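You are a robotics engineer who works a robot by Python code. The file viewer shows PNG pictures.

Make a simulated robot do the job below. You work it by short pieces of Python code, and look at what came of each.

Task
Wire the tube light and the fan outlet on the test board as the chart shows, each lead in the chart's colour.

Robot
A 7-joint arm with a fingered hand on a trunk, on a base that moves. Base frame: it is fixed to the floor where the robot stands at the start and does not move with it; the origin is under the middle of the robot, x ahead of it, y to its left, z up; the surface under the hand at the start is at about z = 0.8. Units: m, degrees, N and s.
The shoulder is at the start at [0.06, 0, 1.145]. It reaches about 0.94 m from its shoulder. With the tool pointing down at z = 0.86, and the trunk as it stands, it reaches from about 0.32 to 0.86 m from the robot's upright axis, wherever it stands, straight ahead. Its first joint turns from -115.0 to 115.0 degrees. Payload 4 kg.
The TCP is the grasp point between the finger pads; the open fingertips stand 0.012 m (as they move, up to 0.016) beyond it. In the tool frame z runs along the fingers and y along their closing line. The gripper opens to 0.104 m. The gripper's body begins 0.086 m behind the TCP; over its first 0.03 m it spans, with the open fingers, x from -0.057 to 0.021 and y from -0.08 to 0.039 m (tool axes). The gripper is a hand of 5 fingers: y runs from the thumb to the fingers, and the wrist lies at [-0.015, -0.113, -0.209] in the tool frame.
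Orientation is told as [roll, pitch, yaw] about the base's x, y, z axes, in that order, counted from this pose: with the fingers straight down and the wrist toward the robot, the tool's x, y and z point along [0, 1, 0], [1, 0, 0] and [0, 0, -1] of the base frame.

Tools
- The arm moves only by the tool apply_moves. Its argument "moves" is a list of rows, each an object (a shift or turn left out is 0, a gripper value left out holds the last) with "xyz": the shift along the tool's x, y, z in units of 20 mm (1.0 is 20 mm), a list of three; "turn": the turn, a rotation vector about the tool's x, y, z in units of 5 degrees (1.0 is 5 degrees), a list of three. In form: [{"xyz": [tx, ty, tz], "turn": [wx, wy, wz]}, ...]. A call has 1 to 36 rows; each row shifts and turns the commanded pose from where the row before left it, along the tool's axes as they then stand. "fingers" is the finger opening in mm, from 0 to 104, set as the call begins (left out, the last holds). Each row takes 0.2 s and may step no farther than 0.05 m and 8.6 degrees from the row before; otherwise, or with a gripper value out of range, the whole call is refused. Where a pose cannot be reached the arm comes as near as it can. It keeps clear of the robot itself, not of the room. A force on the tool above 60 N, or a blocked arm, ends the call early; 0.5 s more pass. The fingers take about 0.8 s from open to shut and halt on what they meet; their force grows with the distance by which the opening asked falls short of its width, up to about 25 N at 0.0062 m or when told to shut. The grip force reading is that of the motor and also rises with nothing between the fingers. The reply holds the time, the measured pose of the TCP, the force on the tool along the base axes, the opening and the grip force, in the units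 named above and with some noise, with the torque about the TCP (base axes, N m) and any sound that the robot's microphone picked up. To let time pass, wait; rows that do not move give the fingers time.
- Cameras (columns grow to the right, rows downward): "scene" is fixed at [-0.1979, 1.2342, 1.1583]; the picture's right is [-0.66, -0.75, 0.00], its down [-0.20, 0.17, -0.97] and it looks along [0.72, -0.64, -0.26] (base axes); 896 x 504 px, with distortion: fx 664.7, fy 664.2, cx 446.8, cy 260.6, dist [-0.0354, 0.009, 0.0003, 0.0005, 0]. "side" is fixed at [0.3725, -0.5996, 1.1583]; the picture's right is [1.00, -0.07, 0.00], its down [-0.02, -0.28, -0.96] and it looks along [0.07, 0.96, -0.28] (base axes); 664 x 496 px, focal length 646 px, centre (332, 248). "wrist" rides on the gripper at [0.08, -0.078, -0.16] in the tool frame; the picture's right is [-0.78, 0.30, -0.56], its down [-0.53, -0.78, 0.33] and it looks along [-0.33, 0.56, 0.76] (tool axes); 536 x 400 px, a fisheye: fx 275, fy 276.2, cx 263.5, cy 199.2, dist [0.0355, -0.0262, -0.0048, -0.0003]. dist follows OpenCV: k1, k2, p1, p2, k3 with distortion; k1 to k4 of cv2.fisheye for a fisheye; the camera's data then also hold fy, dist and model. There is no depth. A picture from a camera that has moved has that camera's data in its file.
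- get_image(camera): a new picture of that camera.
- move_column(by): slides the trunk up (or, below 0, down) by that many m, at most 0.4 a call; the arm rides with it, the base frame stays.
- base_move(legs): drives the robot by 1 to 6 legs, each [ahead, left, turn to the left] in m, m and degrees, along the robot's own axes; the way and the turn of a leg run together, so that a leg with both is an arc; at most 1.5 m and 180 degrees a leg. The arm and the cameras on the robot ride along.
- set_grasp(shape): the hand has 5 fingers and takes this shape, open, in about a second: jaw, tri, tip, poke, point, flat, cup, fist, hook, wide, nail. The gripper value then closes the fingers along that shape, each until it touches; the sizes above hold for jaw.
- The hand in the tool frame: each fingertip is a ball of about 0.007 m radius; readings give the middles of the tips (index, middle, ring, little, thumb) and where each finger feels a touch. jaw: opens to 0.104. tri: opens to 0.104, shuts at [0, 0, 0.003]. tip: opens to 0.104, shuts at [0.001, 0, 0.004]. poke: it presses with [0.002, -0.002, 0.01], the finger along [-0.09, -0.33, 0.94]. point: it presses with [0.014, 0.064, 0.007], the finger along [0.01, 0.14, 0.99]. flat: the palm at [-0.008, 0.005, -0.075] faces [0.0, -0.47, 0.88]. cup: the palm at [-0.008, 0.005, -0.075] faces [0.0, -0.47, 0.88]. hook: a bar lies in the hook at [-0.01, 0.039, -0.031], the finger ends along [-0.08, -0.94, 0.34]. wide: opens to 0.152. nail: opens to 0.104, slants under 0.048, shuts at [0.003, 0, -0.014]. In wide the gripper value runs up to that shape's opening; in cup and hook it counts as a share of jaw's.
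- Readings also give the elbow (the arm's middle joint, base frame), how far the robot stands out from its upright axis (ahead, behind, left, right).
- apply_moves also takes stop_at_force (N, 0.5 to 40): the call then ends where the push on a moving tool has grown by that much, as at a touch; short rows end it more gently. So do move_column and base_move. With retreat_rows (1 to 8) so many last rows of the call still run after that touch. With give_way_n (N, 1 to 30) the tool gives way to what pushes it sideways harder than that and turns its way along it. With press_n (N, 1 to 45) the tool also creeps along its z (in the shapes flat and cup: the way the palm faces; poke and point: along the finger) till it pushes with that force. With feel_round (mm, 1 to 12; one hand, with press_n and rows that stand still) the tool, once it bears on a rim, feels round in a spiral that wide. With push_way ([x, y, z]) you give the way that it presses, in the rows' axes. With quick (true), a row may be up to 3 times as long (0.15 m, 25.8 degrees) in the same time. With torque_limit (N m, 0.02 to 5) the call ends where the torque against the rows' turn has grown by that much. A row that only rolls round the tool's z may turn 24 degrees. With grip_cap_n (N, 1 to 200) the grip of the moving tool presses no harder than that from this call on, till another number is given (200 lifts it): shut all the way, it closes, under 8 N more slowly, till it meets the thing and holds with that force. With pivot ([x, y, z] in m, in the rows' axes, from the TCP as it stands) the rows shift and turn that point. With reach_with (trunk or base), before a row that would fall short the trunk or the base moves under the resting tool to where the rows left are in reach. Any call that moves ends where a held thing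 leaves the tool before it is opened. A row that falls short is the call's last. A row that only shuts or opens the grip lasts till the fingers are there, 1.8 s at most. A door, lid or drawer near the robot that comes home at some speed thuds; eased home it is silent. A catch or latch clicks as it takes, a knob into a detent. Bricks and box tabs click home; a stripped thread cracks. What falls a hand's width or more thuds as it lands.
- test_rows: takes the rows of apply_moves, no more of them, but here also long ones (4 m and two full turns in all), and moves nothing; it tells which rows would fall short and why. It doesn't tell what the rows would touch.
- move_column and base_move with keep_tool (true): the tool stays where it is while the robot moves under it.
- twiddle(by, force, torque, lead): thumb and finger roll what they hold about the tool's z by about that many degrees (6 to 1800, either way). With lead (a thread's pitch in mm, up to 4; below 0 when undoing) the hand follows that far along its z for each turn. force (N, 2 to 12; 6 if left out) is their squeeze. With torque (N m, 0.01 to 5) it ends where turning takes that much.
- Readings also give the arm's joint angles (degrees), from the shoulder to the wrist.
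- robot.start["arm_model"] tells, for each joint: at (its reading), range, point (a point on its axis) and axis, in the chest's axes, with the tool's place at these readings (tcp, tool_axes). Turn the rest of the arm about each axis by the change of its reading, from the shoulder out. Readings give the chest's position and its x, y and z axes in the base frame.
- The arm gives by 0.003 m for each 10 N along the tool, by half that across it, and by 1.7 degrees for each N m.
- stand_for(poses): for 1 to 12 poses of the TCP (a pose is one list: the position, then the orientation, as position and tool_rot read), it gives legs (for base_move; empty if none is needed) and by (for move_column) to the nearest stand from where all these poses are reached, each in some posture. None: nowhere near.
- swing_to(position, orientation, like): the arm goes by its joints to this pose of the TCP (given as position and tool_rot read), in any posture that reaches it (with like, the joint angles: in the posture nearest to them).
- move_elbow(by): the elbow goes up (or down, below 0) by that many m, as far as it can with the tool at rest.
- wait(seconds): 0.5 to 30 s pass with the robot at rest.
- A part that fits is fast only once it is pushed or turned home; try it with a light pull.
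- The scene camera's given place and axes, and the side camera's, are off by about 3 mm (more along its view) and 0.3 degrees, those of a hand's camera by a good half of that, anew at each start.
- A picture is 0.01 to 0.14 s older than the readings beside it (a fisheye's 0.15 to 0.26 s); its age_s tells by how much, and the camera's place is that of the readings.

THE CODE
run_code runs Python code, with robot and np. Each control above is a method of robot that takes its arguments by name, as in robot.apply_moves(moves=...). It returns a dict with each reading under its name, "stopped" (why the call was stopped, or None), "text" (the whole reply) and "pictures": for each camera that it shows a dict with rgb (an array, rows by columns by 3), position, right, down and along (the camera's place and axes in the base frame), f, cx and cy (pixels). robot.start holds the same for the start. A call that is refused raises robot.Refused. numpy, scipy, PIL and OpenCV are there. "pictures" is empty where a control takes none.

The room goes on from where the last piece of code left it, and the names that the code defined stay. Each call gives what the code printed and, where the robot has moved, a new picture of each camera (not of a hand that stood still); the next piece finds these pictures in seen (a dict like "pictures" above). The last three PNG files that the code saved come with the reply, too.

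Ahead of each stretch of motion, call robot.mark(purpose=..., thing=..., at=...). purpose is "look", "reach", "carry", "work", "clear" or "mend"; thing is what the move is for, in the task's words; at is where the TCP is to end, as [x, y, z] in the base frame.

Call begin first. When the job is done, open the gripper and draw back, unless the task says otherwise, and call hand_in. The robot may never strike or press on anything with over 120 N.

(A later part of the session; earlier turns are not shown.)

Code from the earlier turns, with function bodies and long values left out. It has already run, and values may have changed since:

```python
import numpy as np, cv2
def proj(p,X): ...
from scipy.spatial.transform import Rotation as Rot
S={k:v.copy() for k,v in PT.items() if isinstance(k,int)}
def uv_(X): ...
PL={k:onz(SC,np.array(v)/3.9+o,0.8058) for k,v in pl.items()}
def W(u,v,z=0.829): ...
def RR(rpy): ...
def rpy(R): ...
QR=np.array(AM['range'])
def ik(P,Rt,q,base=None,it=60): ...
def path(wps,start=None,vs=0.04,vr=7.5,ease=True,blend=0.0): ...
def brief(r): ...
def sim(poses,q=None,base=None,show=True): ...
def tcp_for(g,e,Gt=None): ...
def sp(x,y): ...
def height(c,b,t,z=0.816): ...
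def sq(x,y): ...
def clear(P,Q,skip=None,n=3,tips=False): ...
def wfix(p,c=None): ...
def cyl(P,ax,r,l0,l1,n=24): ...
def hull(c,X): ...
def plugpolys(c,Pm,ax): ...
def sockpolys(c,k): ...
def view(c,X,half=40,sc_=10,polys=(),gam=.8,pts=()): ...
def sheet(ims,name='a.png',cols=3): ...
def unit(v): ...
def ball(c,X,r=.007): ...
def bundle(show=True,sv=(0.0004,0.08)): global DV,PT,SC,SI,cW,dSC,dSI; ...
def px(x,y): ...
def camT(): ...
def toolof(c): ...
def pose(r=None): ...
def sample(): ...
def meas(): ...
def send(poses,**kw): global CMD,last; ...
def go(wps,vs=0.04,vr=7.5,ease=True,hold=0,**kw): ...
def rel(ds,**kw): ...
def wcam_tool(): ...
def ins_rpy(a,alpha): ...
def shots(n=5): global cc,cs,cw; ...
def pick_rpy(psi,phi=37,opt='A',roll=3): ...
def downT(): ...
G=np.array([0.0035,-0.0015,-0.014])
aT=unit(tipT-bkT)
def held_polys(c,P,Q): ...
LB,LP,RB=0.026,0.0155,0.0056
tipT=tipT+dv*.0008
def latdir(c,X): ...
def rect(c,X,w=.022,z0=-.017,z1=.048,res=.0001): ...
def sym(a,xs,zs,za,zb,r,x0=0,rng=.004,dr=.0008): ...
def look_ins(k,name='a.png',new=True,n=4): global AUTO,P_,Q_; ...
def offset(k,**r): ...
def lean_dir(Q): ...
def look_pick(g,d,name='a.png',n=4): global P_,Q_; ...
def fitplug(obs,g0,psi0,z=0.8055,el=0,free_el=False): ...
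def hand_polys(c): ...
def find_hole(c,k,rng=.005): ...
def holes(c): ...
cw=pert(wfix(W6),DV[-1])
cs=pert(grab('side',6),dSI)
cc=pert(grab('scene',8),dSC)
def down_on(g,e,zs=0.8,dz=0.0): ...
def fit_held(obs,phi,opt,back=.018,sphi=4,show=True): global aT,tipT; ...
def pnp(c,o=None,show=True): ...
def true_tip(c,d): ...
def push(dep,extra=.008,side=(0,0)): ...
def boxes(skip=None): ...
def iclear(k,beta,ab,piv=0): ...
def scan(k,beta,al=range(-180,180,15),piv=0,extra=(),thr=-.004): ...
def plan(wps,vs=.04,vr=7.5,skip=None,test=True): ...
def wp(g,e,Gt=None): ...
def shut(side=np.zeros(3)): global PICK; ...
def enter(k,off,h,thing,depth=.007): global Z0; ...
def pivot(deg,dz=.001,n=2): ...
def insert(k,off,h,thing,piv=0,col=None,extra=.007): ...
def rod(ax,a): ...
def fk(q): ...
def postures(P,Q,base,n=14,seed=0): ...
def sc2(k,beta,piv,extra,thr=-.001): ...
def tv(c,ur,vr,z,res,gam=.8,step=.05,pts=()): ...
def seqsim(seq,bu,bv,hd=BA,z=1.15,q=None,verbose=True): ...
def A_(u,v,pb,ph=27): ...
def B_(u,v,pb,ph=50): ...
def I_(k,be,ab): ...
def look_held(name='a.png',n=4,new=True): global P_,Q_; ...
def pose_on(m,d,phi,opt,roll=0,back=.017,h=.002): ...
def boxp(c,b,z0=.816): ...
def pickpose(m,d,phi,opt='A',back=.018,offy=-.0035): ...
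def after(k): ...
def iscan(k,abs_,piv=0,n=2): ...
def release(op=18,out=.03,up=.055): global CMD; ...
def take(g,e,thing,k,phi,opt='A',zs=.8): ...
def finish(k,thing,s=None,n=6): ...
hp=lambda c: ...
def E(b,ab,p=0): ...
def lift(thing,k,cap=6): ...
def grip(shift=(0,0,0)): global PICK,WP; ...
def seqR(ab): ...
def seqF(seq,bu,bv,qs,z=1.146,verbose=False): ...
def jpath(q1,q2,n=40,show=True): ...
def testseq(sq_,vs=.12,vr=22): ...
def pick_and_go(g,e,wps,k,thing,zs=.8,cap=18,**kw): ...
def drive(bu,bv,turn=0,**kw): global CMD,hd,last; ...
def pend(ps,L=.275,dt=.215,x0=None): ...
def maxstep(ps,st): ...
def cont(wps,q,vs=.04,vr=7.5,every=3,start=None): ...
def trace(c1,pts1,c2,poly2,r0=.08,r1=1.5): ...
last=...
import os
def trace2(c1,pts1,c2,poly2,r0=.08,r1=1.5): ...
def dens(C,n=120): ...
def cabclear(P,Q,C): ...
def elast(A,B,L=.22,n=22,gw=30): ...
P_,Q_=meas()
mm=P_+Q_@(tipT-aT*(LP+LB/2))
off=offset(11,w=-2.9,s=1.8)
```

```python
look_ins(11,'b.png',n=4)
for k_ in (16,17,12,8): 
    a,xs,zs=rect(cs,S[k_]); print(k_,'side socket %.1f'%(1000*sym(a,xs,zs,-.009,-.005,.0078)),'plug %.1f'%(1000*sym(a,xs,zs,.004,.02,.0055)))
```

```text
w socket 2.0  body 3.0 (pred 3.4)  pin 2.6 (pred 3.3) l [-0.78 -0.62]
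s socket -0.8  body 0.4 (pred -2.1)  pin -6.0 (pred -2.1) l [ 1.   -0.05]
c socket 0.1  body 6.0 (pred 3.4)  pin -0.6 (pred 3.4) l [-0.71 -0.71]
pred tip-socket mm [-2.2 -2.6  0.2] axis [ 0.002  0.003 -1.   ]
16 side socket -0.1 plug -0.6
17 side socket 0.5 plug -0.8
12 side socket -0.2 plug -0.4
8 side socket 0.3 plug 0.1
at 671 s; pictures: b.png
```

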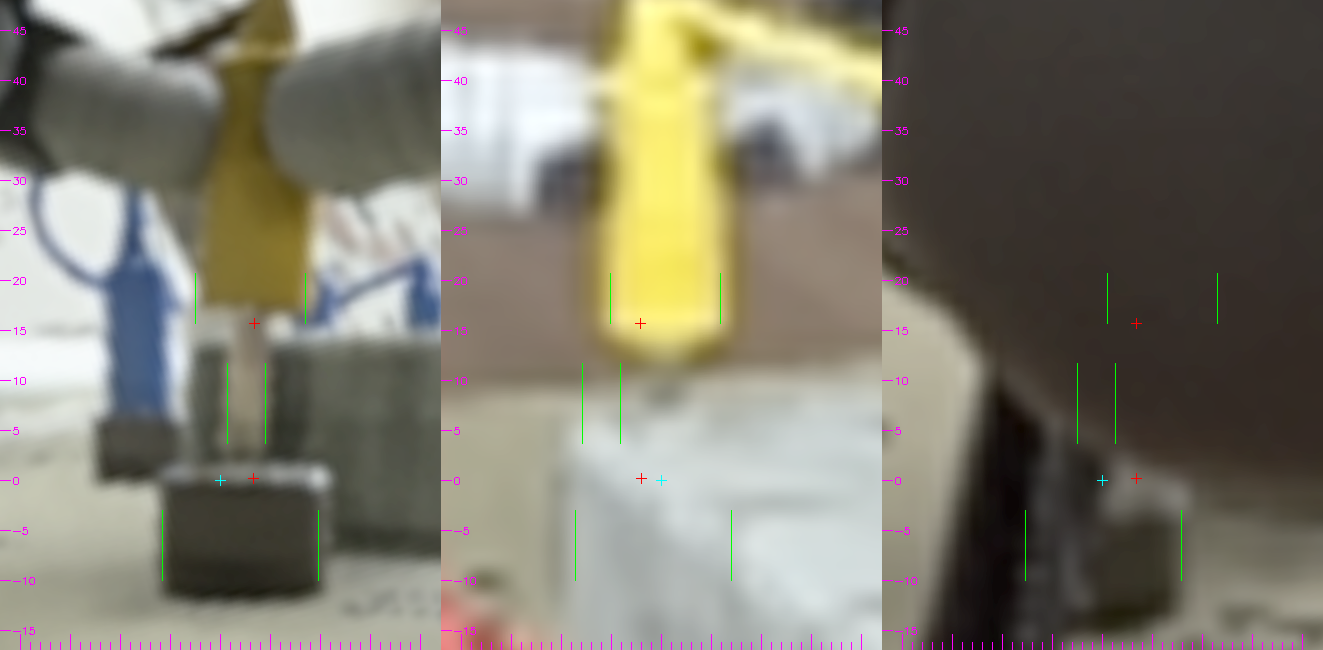

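```python
for k_ in sorted(S): print(k_,np.round(uv_(S[k_]),4),S[k_][2].round(4))
fs=sorted(os.listdir('pics')); print(len(fs),fs[-12:])
```

```text
1 [-0.1046  0.2155] 0.8277
2 [-0.135   0.1805] 0.8278
3 [-0.1352  0.0749] 0.8278
4 [-0.1343 -0.0116] 0.8278
5 [-0.1349 -0.1292] 0.8278
6 [-0.1351 -0.1842] 0.8278
7 [-0.0547  0.1745] 0.8278
8 [-0.0551  0.0858] 0.8278
9 [-0.0546  0.0303] 0.8278
10 [-0.055  -0.0696] 0.8278
11 [0.0165 0.163 ] 0.8278
12 [0.0153 0.0156] 0.8278
13 [ 0.0052 -0.109 ] 0.8278
14 [-0.0151 -0.2089] 0.8277
15 [0.1055 0.2046] 0.8278
16 [0.0803 0.1401] 0.8278
17 [0.0803 0.0455] 0.8278
18 [ 0.0802 -0.0448] 0.8278
19 [ 0.08   -0.1395] 0.8278
20 [ 0.1049 -0.2045] 0.8278
6470 ['994_side.json', '994_side.png', '995_side.json', '995_side.png', '996_side.json', '996_side.png', '997_scene.json', '997_scene.png', '998_scene.json', '998_scene.png', '999_scene.json', '999_scene.png']
at 671 s; pictures: none, as the robot has not moved
```

```python
S[11]=W(.0153,.165,.8278)
rel([[-.0008,.0009,.0012],[-.0014,.0015,0]])
shots(1); look_ins(11,'a.png',n=3)
```

```text
t 671.6 stop None pos [0.4291, 0.6002, 0.8632] rot [-66.7, -6.0, 14.6] F [0.6, 0.0, -0.9] T [0.0, 0.0, 0.02] gap 0.0014 gf 8.3 q [-45.6, 49.9, -15.5, 117.8, 75.9, -60.3, -80.5]
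    touch: [[0.0033, 0.0025, -0.0118], -, -, -, [0.0016, -0.0082, -0.0115]]
    joints allow a turn about the tool's z of: [320.0, -50.0]
    off cmd mm [-0.2  0.3 -0.4] deg [-0.04 -0.07  0.09]
w socket 1.3  body 2.8 (pred 3.1)  pin 2.2 (pred 3.1) l [-0.78 -0.62]
s socket 1.1  body -0.8 (pred -2.8)  pin -0.8 (pred -2.7) l [ 1.   -0.04]
c socket -0.1  body 3.2 (pred 3.0)  pin -1.0 (pred 3.0) l [-0.71 -0.71]
pred tip-socket mm [-2.8 -1.5  1. ] axis [ 0.003  0.002 -1.   ]
at 672 s; pictures: scene, wrist, side, a.png
```

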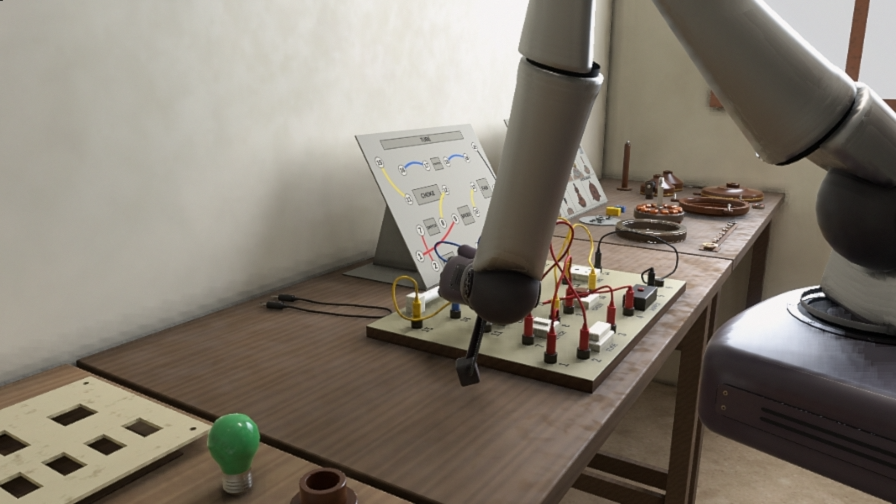

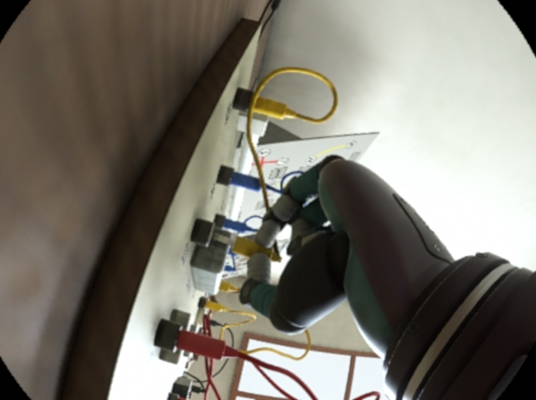

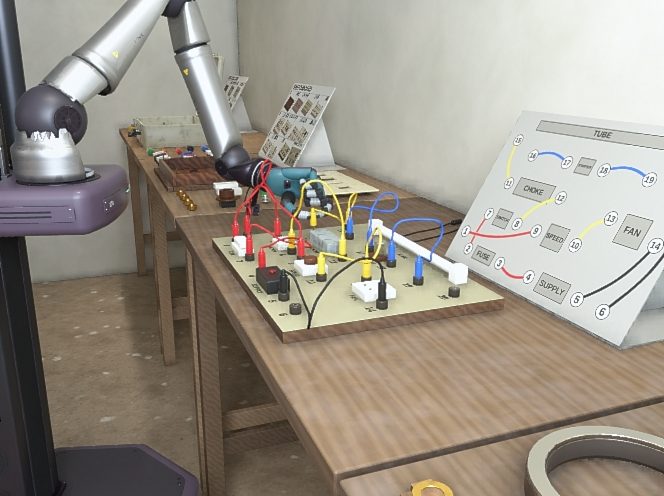

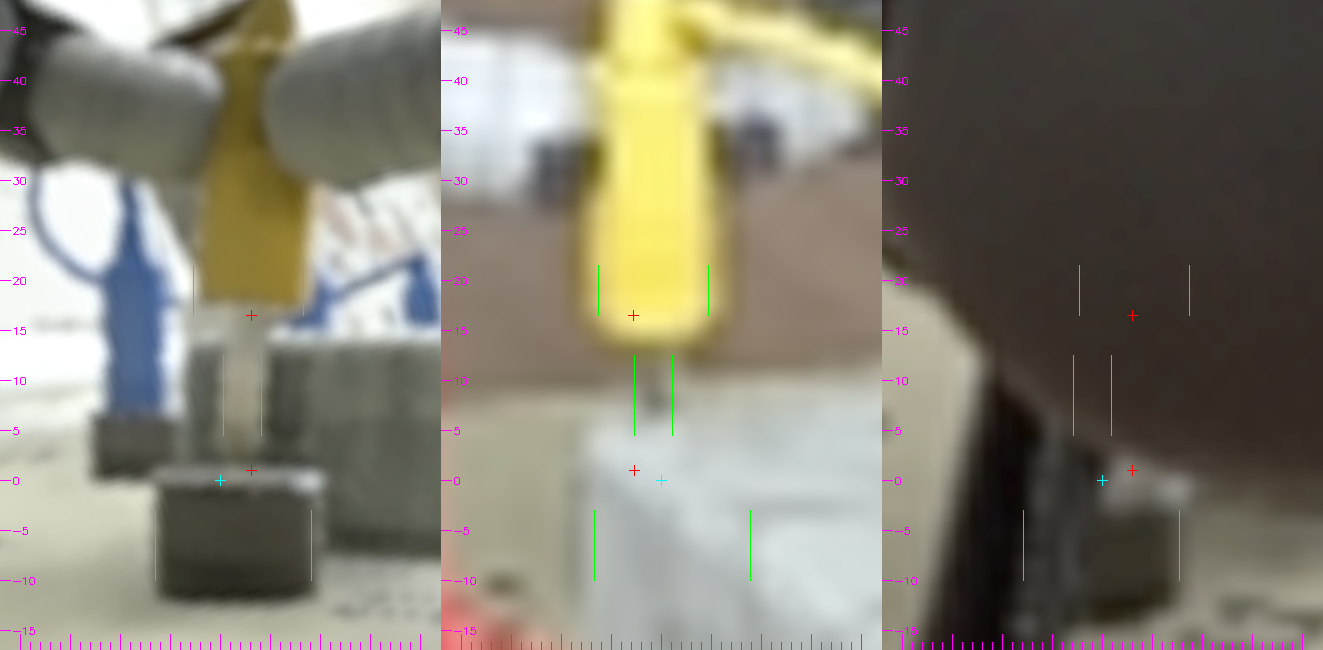

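```python
ok=insert(11,np.array([-.0003,0,0]),.002,'yellow',extra=.008); after(11)
```

```text
t 673.6 stop stopped in row 7: the force on the tool changed by as much as was asked; the commanded pose now lies on the row's line, as far along as the tool got pos [0.4284, 0.5999, 0.8569] rot [-66.6, -6.0, 14.5] F [-1.5, 0.5, -1.1] T [-0.03, 0.04, 0.0] gap 0.0011 gf 13.1 q [-45.5, 50.9, -15.4, 117.4, 75.7, -60.4, -79.9]
    touch: [[0.0029, 0.002, -0.01], -, -, -, [0.0036, -0.009, -0.0106]]
    joints allow a turn about the tool's z of: [320.0, -60.0]
    stopped in row 7: the force on the tool changed by as much as was asked; the commanded pose now lies on the row's line, as far along as the tool got
depth mm 4.4
t 676.2 stop stopped in row 11: the force on the tool changed by as much as was asked; the commanded pose now lies on the row's line, as far along as the tool got pos [0.4296, 0.6012, 0.8468] rot [-66.6, -5.9, 14.5] F [-0.2, 2.2, -1.9] T [-0.07, 0.0, 0.0] gap 0.0003 gf 24.8 q [-45.4, 52.6, -15.0, 116.6, 75.7, -60.7, -79.0]
    touch: [[0.0018, 0.0024, -0.0091], -, -, -, [0.0032, -0.0093, -0.0103]]
    joints allow a turn about the tool's z of: [320.0, -60.0]
    stopped in row 11: the force on the tool changed by as much as was asked; the commanded pose now lies on the row's line, as far along as the tool got
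depth mm 14.1
NOT home
: 0.0003
grasp_force: 24.8
shape: nail
fingertips: [[0.0035, 0.0064, -0.0123], [-0.0079, -0.0026, -0.0587], [-0.0244, -0.0045, -0.0653], [-0.0367, -0.0048, -0.0703], [0.0009, -0.013, -0.0143]]
touch: [[0.0018, 0.0024, -0.0091], -, -, -, [0.0032, -0.0093, -0.0103]]
at 676 s; pictures: scene, wrist, side, a.png
```

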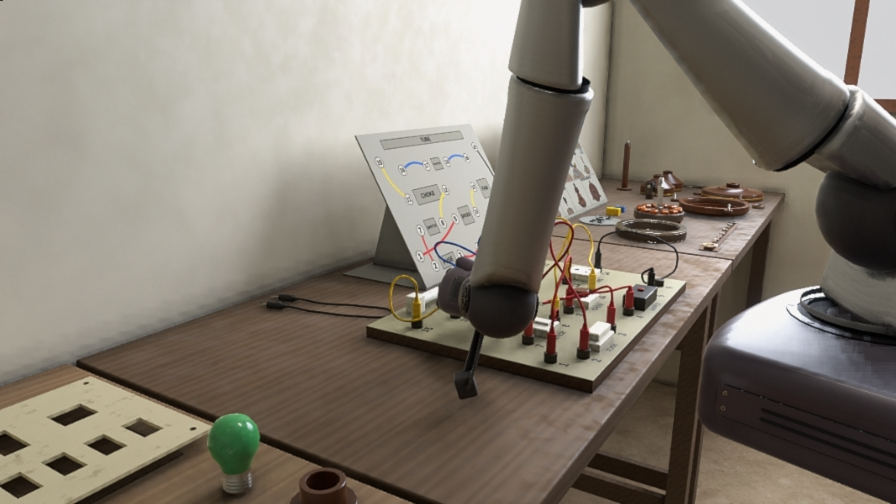

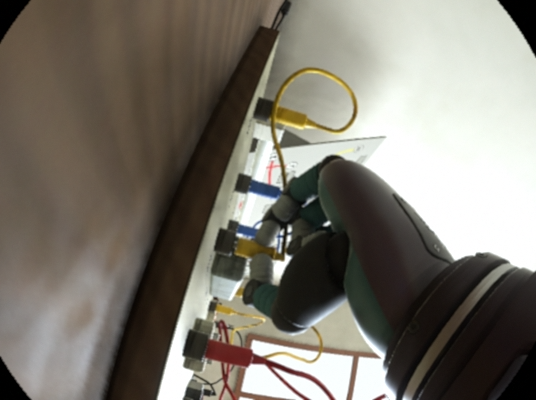

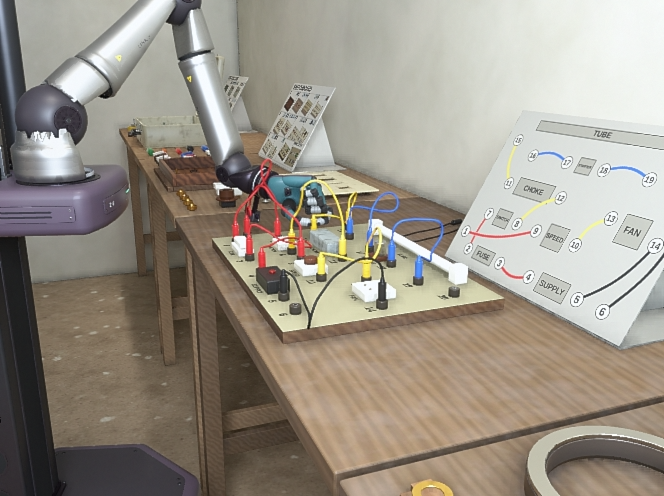

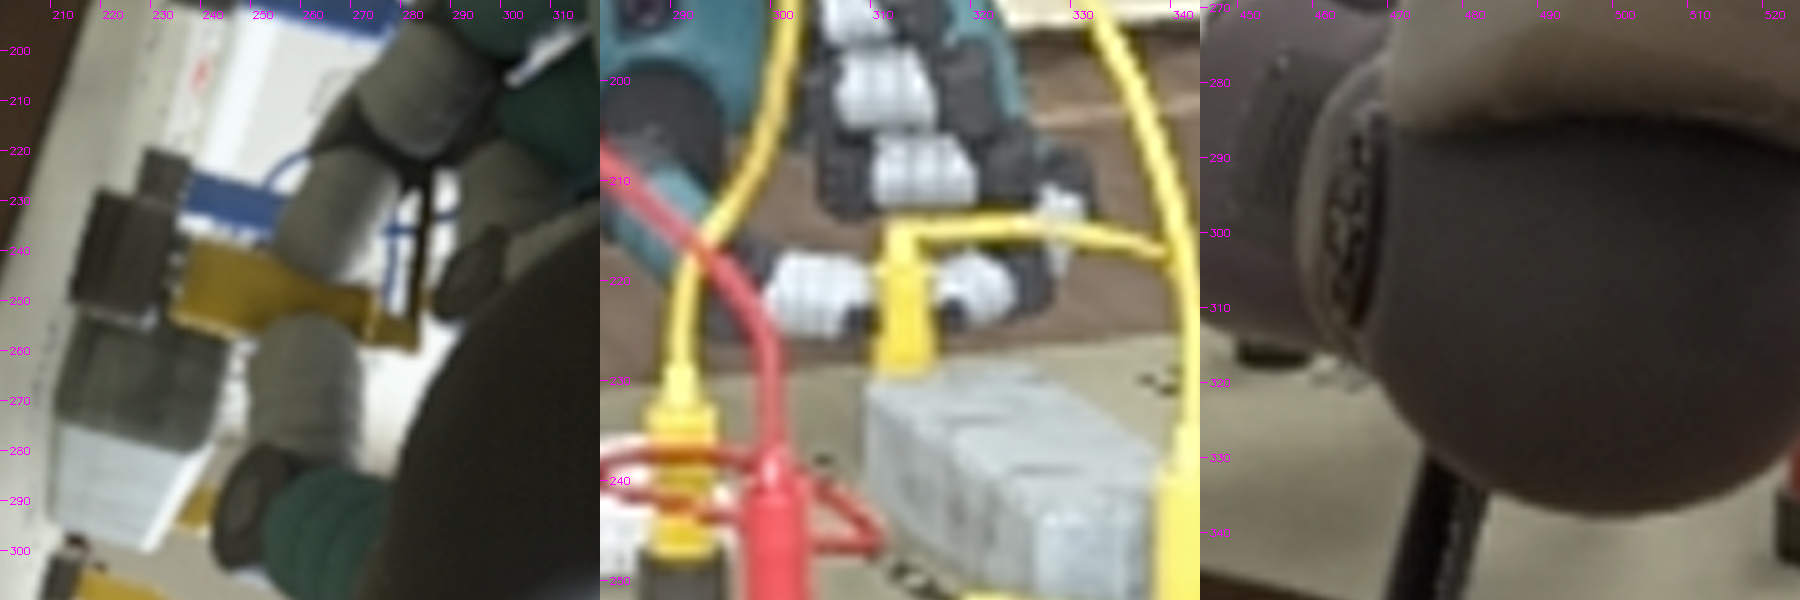

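```python
shots(4); P_,Q_=meas(); cm=P_+Q_@[.083,-.083,-.167]; print(cm,uv_(cm),cw['position'],clear(P_,Q_,11,4))
print(last['text'].split('\nfingertips')[0])
foot=cm.copy(); foot[2]=.8
sheet([view(cc,cm,35,9,pts=[proj(cc,cm)[0],proj(cc,foot)[0]]),view(cs,cm,30,10.5,pts=[proj(cs,cm)[0]]),view(cw,S[11],25,12.6)],'b.png')
```

```text
[0.3041 0.7611 0.8282] [-0.0573  0.3438] [0.3109 0.7585 0.8283] [(0.0102, 'cam', 'table'), (0.0165, 'ttip', 'choke'), (0.0182, 'thIP-thMCP0', 'p7'), (0.0225, 'thIP', 'board')]
t: 676.2
position: [0.4296, 0.6012, 0.8468]
tool_rot: [-66.6, -5.9, 14.5]
wrist_force: [-0.2, 2.2, -1.9]
wrist_torque: [-0.07, 0.0, 0.0]
finger_gap: 0.0003
grasp_force: 24.8
shape: nail
at 676 s; pictures: b.png
```

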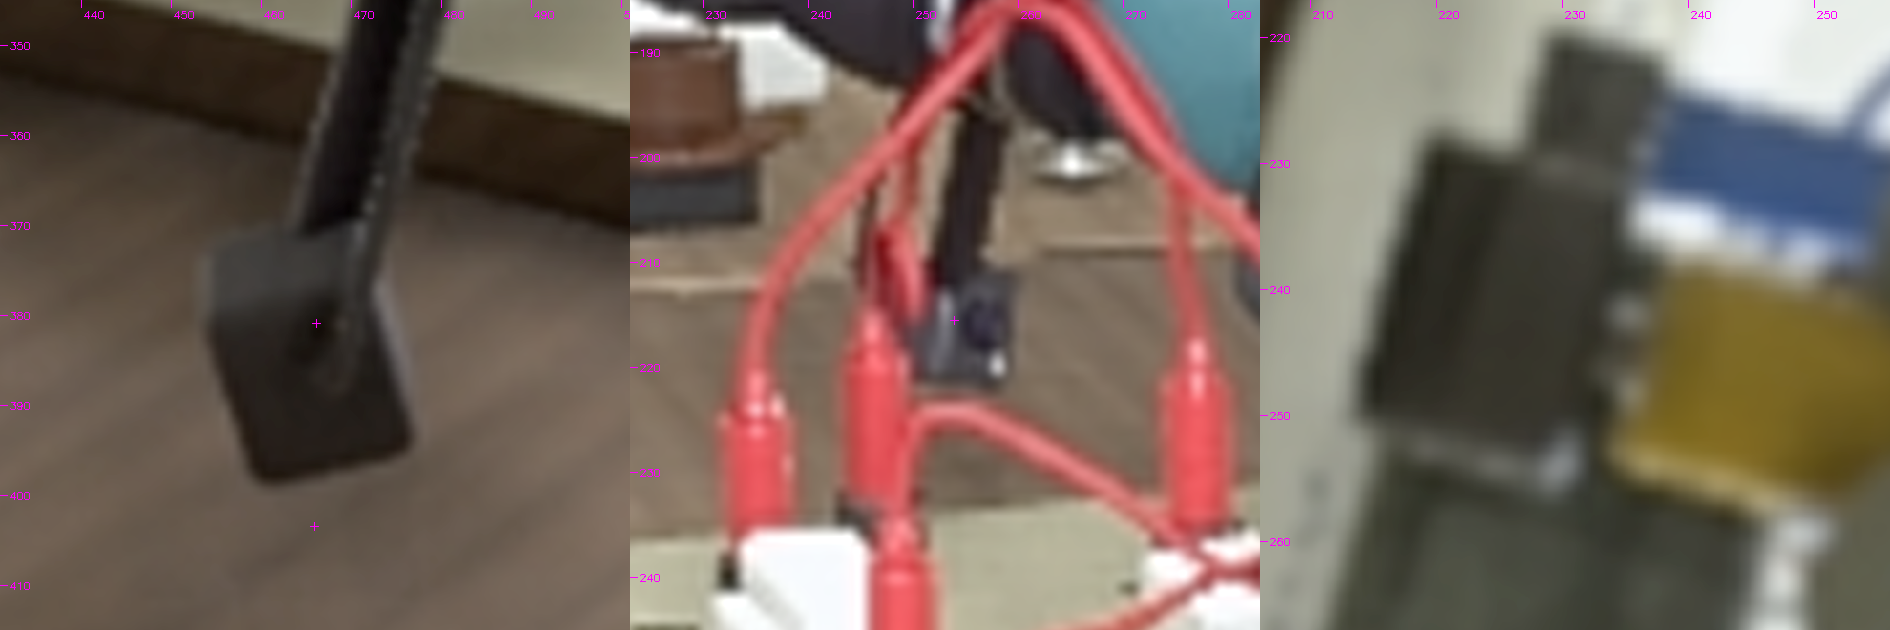

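```python
finish(11,'yellow',s=np.array([0,.0015]),n=6); after(11)
```

```text
t 678.4 stop stopped in row 7: the force on the tool changed by as much as was asked; the commanded pose now lies on the row's line, as far along as the tool got pos [0.4294, 0.6018, 0.8431] rot [-66.8, -6.2, 14.5] F [-2.3, 3.1, 5.0] T [0.04, 0.07, 0.04] gap 0.0009 gf 25.1 q [-45.3, 53.5, -14.9, 116.2, 75.7, -61.1, -78.4]
    touch: [[0.0016, 0.0028, -0.0096], -, -, -, [0.003, -0.0086, -0.01]]
    joints allow a turn about the tool's z of: [320.0, -60.0]
    heard: snap
    stopped in row 7: the force on the tool changed by as much as was asked; the commanded pose now lies on the row's line, as far along as the tool got
depth mm 18.3
SNAP
: 0.0009
grasp_force: 25.1
shape: nail
fingertips: [[0.0035, 0.0064, -0.0123], [-0.0079, -0.0026, -0.0587], [-0.0244, -0.0045, -0.0653], [-0.0367, -0.0048, -0.0703], [-0.0001, -0.013, -0.015]]
touch: [[0.0016, 0.0028, -0.0096], -, -, -, [0.003, -0.0086, -0.01]]
at 678 s; pictures: scene, wrist, side, a.png
```

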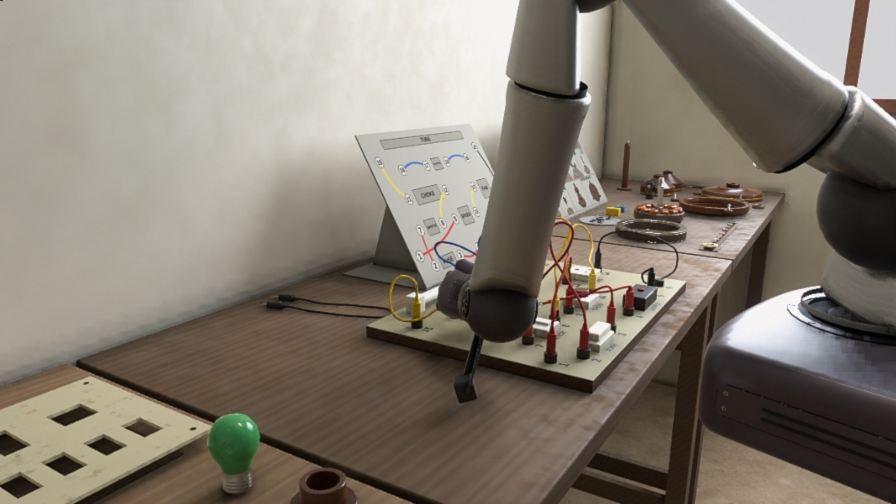

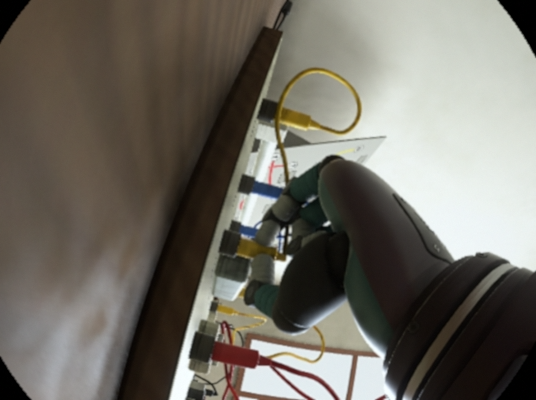

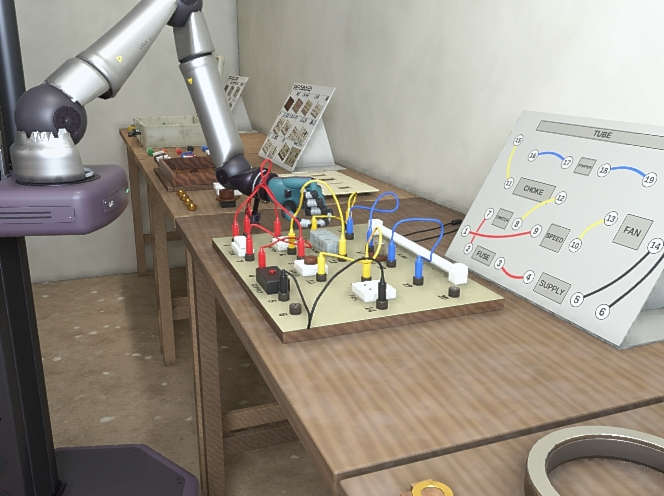

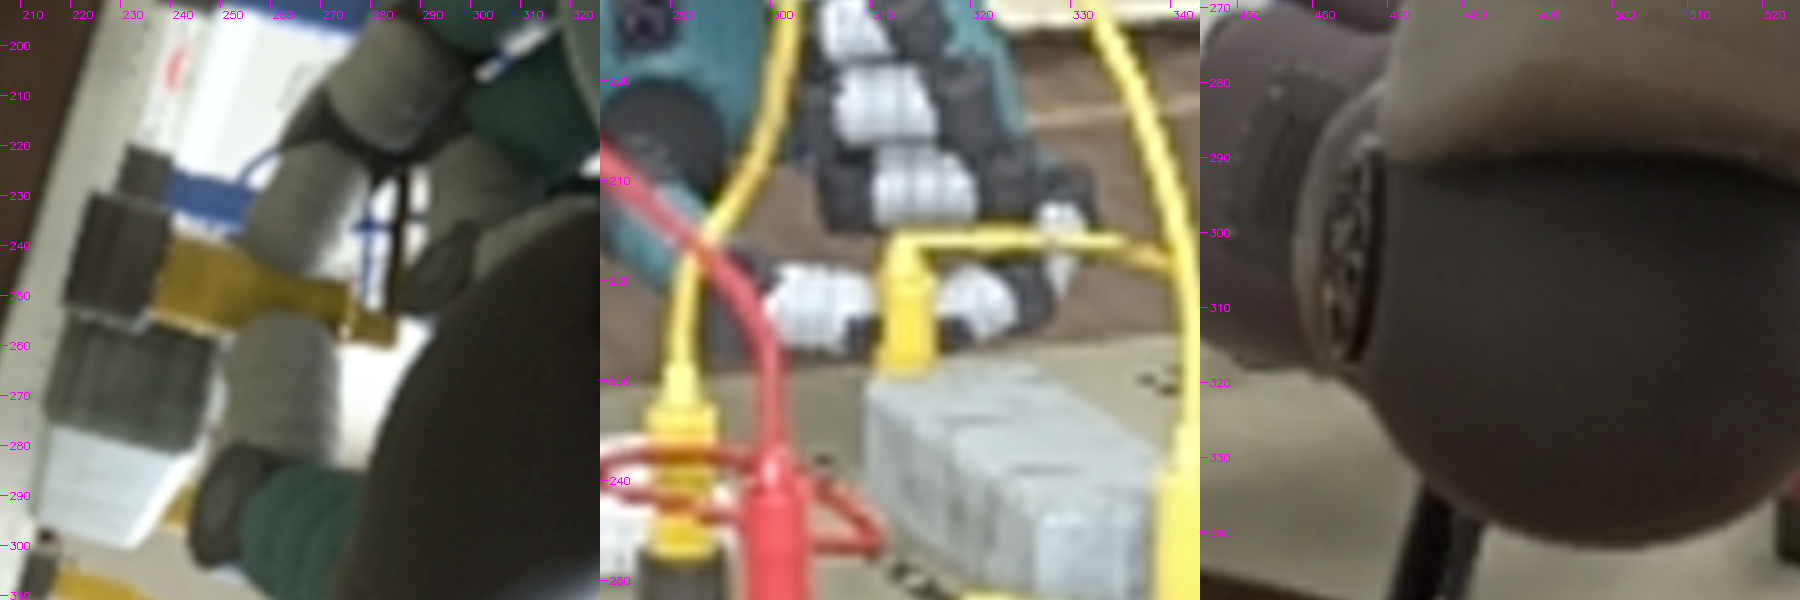

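```python
release(op=21,out=.045,up=.055)
shots(1); shots(3)
print(PL['K1a'],PL['K1b'])
sheet([view(cc,(282,302),22,14),view(cc,(440,300),70,4.4),view(cs,W(.37,.2,.805),22,14)],'a.png')
```

```text
t 681.6 stop None pos [0.4158, 0.6447, 0.8986] rot [-66.8, -6.3, 14.5] F [-0.3, -0.6, 0.1] T [0.03, 0.01, -0.03] gap 0.0215 gf 0.1 q [-49.7, 44.0, -12.5, 116.6, 84.3, -63.7, -89.9]
    joints allow a turn about the tool's z of: [320.0, -50.0]
    off cmd mm [ 0.1 -0.1  0.2] deg [-0.01 -0.09  0.01]
[[0.7955 0.7508 0.8058]
 [0.7851 0.743  0.8058]
 [0.7638 0.7266 0.8058]] [[0.7739 0.7834 0.8058]
 [0.7624 0.776  0.8058]
 [0.742  0.7582 0.8058]]
at 682 s; pictures: scene, wrist, side, a.png
```

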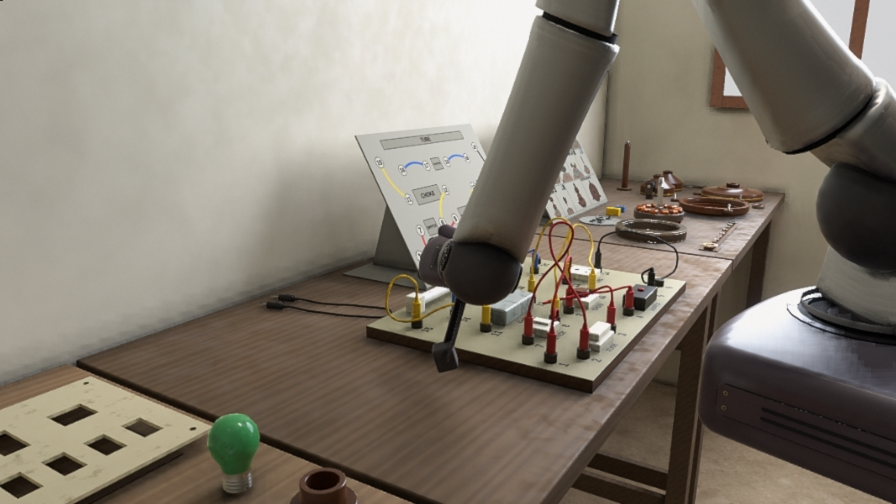

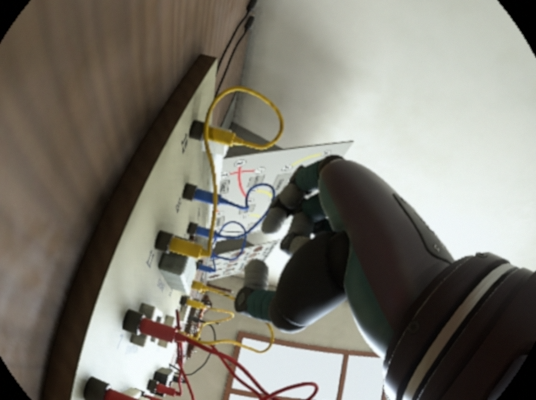

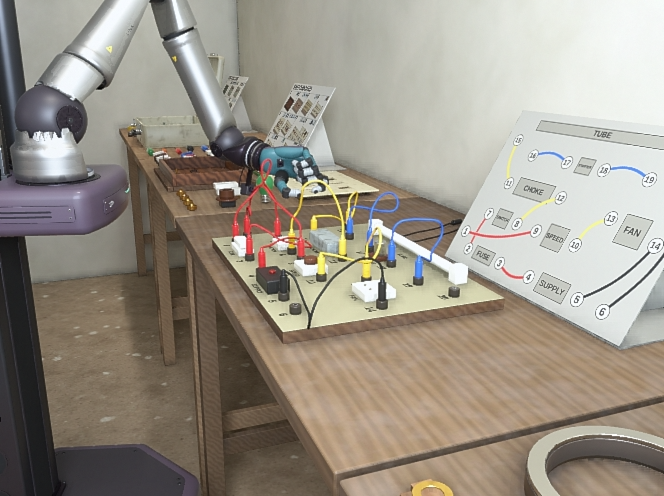

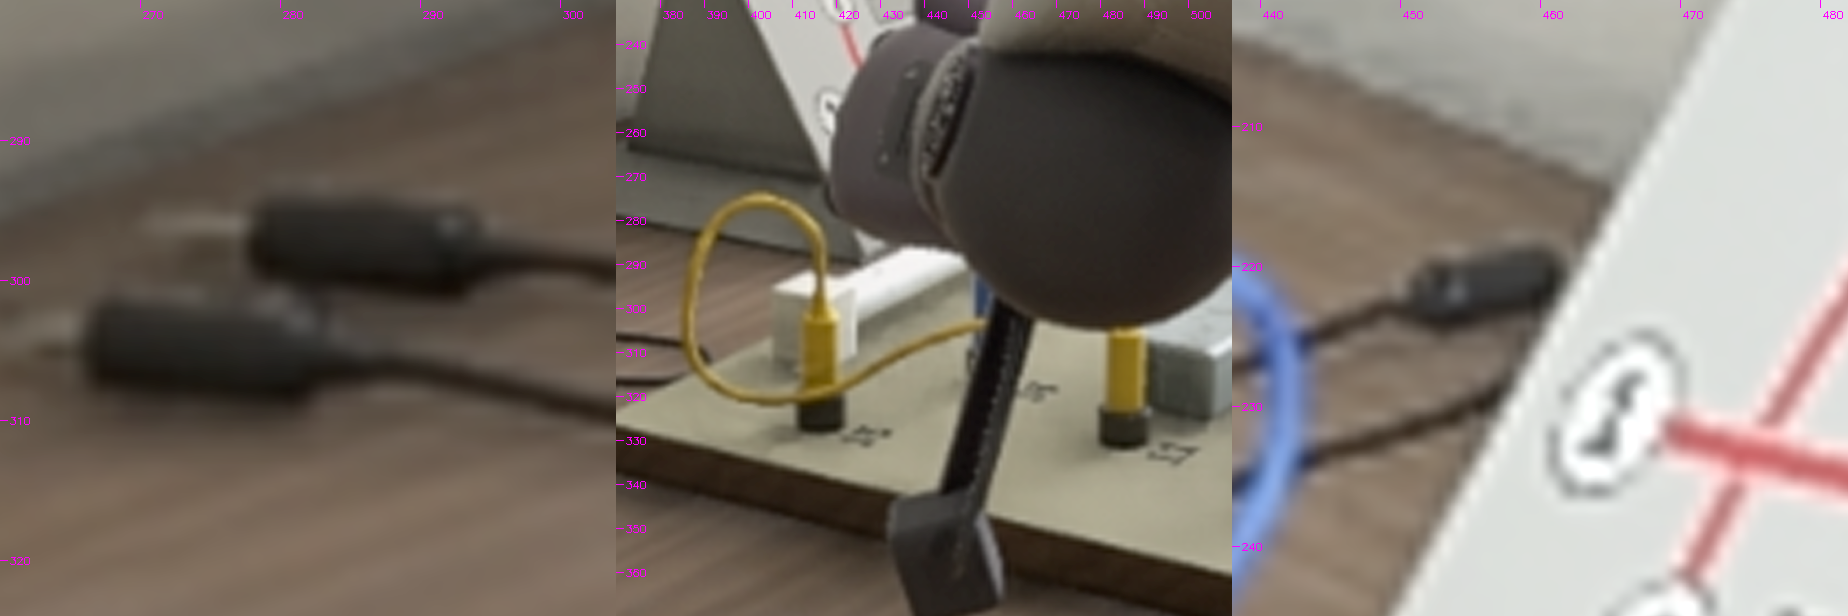

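```python
mKb,dKb,p_=fitplug([(cc,'f',(266.3,304.5)),(cc,'b',(282,305.2)),(cs,'f',(461,220.5)),(cs,'b',(451.8,222))],W(.373,.22,.8055),38)
mKa=PL['K1a'][1]-.013*unit(PL['K1a'][0]-PL['K1a'][2]); dKa=unit(PL['K1a'][0]-PL['K1a'][2]); print(uv_(mKa),np.degrees(np.arctan2(dKa[1],dKa[0])),np.degrees(np.arctan2(*(PL['K1b'][0]-PL['K1b'][2])[1::-1])))
gK,eK=pickpose(mKb,dKb,27,'A',back=.018,offy=-.007); print(eK,uv_(gK),clear(tcp_for(gK,eK),RR(eK),n=3))
hovK=gK+[0,0,.026]+RR(eK)[:,1]*.003
wps=[wp(W(.10,.31,.96),E(-38,-20,-3)),wp(W(.27,.29,.93),E(5,-52)),wp(hovK+[0,0,.02]-dKb*.012,[23,0,eK[2]+2]),wp(hovK,eK)]
cont(wps,np.array(last['joint angles']),vs=.04,vr=7.5,every=2)
plan(wps)
```

```text
mid [0.751  0.77   0.8054] [0.373 0.223] psi 34.2 el 0.1 res [ 1.3 -0.7 -1.2  0.6 -1.4 -0.7  1.4 -0.2 -0.4  0.2]
[0.3857 0.1827] 37.33653766919308 38.34704977709196
[27, 0, np.float64(-55.80226653993489)] [0.3662 0.2282] [(0.0012, 'ttip', 'table'), (0.0426, 'idxDIP', 'wall'), (0.107, 'flange', 'board')]
0 [-49.  42. -11. 113.  89. -63. -95.] 0.000 elbow [-0.24  0.38] 1.32 [(0.0623, 'idxDIP', 'p15')]
2 [ -47.   38.   -6.  101.  105.  -62. -108.] 0.000 elbow [-0.25  0.36] 1.33 [(0.0982, 'idxDIP', 'p15')]
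4 [ -42.   38.   -3.   89.  118.  -62. -113.] 0.000 elbow [-0.24  0.35] 1.33 [(0.1268, 'itip', 'p15')]
6 [ -37.   41.   -1.   80.  126.  -60. -113.] 0.000 elbow [-0.22  0.33] 1.32 [(0.1337, 'itip', 'p15')]
8 [ -32.   45.    0.   71.  133.  -58. -110.] 0.000 elbow [-0.19  0.32] 1.3 [(0.145, 'ttip', 'p15')]
10 [ -28.   51.    1.   62.  138.  -55. -104.] 0.000 elbow [-0.17  0.31] 1.28 [(0.1353, 'ttip', 'table')]
12 [-26.  57.  -0.  54. 141. -52. -95.] 0.000 elbow [-0.14  0.3 ] 1.24 [(0.1104, 'idxPIP', 'wall')]
14 [-23.  67.  -3.  43. 143. -49. -85.] 0.000 elbow [-0.11  0.29] 1.19 [(0.0733, 'idxPIP', 'wall')]
16 [-22.  77.  -6.  34. 143. -44. -72.] 0.000 elbow [-0.1   0.29] 1.14 [(0.037, 'ttip', 'table')]
17 [-23.  79.  -7.  33. 143. -43. -69.] 0.000 elbow [-0.09  0.29] 1.12 [(0.0272, 'ttip', 'table')]
sim q [ -40.   39.   -2.   85.  122.  -61. -113.] err 0.0000 margin 39 elbow [0.14 0.71 1.33] wrist [0.37 0.88 1.13]
sim q [ -27.   54.    1.   58.  140.  -53. -100.] err 0.0000 margin 24 elbow [0.22 0.69 1.26] wrist [0.51 0.84 1.13]
sim q [-23.  79.  -7.  33. 143. -43. -69.] err 0.0001 margin 21 elbow [0.29 0.7  1.12] wrist [0.59 0.8  1.  ]
18 rows; clearance (0.0272, 'ttip', 'table')
every row is in reach
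at 682 s; pictures: scene, wrist, side
```

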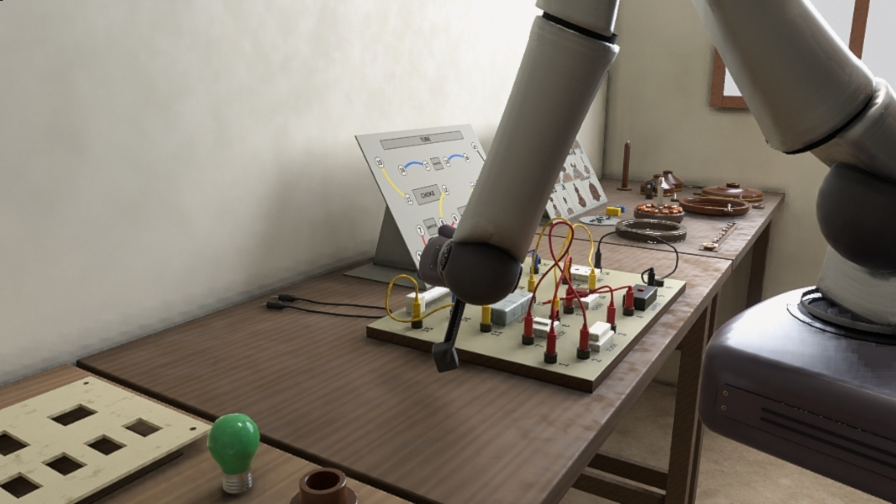

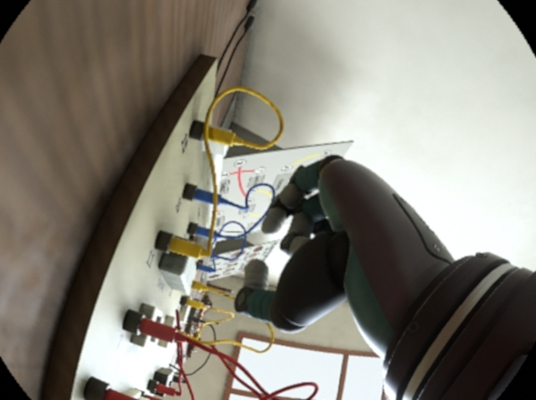

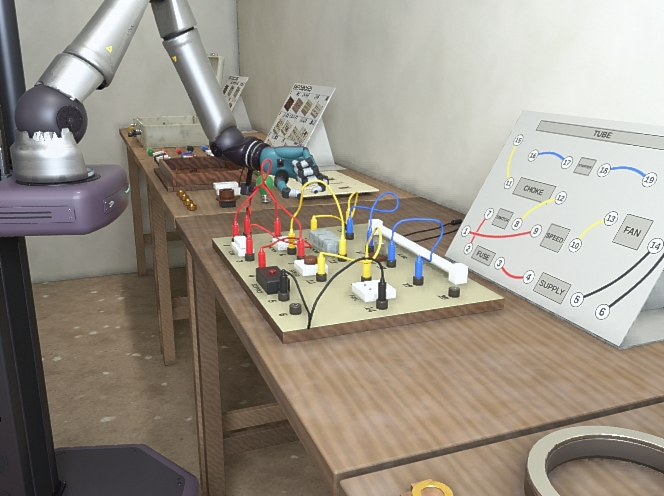

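```python
qK=np.array([-23,80,-7,33,143,-43,-69.])
def simseq(seq,q,bu,bv,z,start=None,hd_=0.4,every=0):
    b=W(bu,bv,0); base=(b[0],b[1],hd_,z)
    x,Rm,_,_=fk(q); CA=Rot.from_euler('z',hd_,degrees=True).as_matrix(); cur=(CA@x+[b[0],b[1],z],CA@Rm)
    print('start G',np.round(uv_(cur[0]+cur[1]@G),3),(cur[0]+cur[1]@G)[2].round(3),rpy(cur[1]).round(0))
    for nm,g,e in seq:
        ps=path([wp(g,e)],start=cur,vs=.04,vr=8); mm=999; worst=0
        for P,Q in ps:
            q,er,pts=ik(P,Q,q,base); worst=max(worst,er); mm=min(mm,np.min(np.r_[q-QR[:,0],QR[:,1]-q]))
        cur=ps[-1]; print(nm,q.round(0),'margin %.0f err %.3f'%(mm,worst),'elbow',np.round(uv_(pts[3]),2),pts[3][2].round(2),'wrist',np.round(uv_(pts[5]),2),pts[5][2].round(2))
    return q
q1_=simseq([('a',W(.36,.21,1.05),E(22,-52,-20)),('b',W(.35,.2,1.22),E(14,-28,-45)),('c',W(.22,.21,1.38),E(5,-3,-68)),('d',W(.08,.22,1.42),E(0,10,-75))],qK,-.493,.267,1.146)
for bu,bv in [(-.516,-.415),(-.50,-.33)]:
    q2_=simseq([('land',W(-.05,-.47,1.2),E(-15,50,-55)),('drag',W(.13,-.33,1.05),E(-45,95,-20)),('20',W(.105,-.205,.86),E(-63,115)),('up',W(.07,-.25,.93),E(-55,120)),('pick',W(0,-.43,.81),E(27,140)),('up',W(-.08,-.3,.93),E(-20,130)),('6',W(-.135,-.184,.86),E(-63,120))],q1_,bu,bv,1.146)
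```

```text
start G [0.358 0.23 ] 0.902 [ 26.   1. -56.]
a [-28.  62. -18.  53. 128. -25. -75.] margin 22 err 0.000 elbow [-0.13  0.31] 1.31 wrist [0.19 0.28] 1.18
b [-49.  69. -80.  67. 132.  17. -56.] margin 32 err 0.000 elbow [-0.16  0.43] 1.27 wrist [0.13 0.24] 1.27
c [-61.  58. -95.  93. 164.  52. -97.] margin 0 err 0.007 elbow [-0.22  0.46] 1.33 wrist [-0.    0.19] 1.35
d [ -75.   48. -108.  113.  159.   74. -100.] margin 0 err 0.001 elbow [-0.3   0.47] 1.38 wrist [-0.13  0.16] 1.36
start G [ 0.057 -0.462] 1.42 [  0. -75.  27.]
land [ -43.   39.  -78.  127.  123.  115. -136.] margin 0 err 0.000 elbow [-0.26 -0.34] 1.42 wrist [-0.22 -0.62] 1.22
drag [ -51.   67.  -68.   93.  132.   98. -161.] margin 1 err 0.000 elbow [-0.19 -0.25] 1.28 wrist [ 0.02 -0.5 ] 1.15
20 [ -71.  106.  -76.   90.  164.   98. -172.] margin 0 err 0.079 elbow [-0.26 -0.16] 1.05 wrist [-0.   -0.38] 0.97
up [ -67.  104.  -87.   97.  163.  115. -172.] margin 0 err 0.062 elbow [-0.25 -0.17] 1.06 wrist [-0.   -0.42] 1.06
pick [ -42.  100.  -75.   49.   76.  115. -156.] margin 0 err 0.020 elbow [-0.15 -0.28] 1.08 wrist [ 0.15 -0.42] 0.98
up [ -18.   40.    1.  107.   50.   57. -172.] margin 0 err 0.014 elbow [-0.23 -0.43] 1.41 wrist [-0.05 -0.42] 1.12
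6 [  34.  102.   55.  128.  -18.  -16. -172.] margin 0 err 0.000 elbow [-0.24 -0.7 ] 1.07 wrist [-0.22 -0.36] 0.96
start G [ 0.073 -0.377] 1.42 [  0. -75.  27.]
land [ -15.   33.  -60.  118.  109.  115. -141.] margin 0 err 0.000 elbow [-0.25 -0.35] 1.44 wrist [-0.22 -0.62] 1.22
drag [ -33.   57.  -52.   92.  114.   96. -171.] margin 1 err 0.000 elbow [-0.16 -0.26] 1.34 wrist [ 0.02 -0.5 ] 1.15
20 [ -63.  109.  -78.   94.  164.  109. -172.] margin 0 err 0.098 elbow [-0.22 -0.11] 1.03 wrist [-0.   -0.38] 0.97
up [ -57.  107.  -90.   99.  164.  115. -172.] margin 0 err 0.082 elbow [-0.19 -0.13] 1.04 wrist [-0.01 -0.43] 1.06
pick [ -36.  101.  -77.   53.   72.  113. -167.] margin 0 err 0.095 elbow [-0.12 -0.23] 1.08 wrist [ 0.15 -0.42] 0.98
up [   4.   40.   13.  109.   35.   56. -172.] margin 0 err 0.005 elbow [-0.23 -0.43] 1.41 wrist [-0.05 -0.42] 1.12
6 [  54.   99.   51.  132.  -25.   -1. -172.] margin 0 err 0.000 elbow [-0.33 -0.67] 1.09 wrist [-0.22 -0.36] 0.96
at 682 s; pictures: none, as the robot has not moved
```

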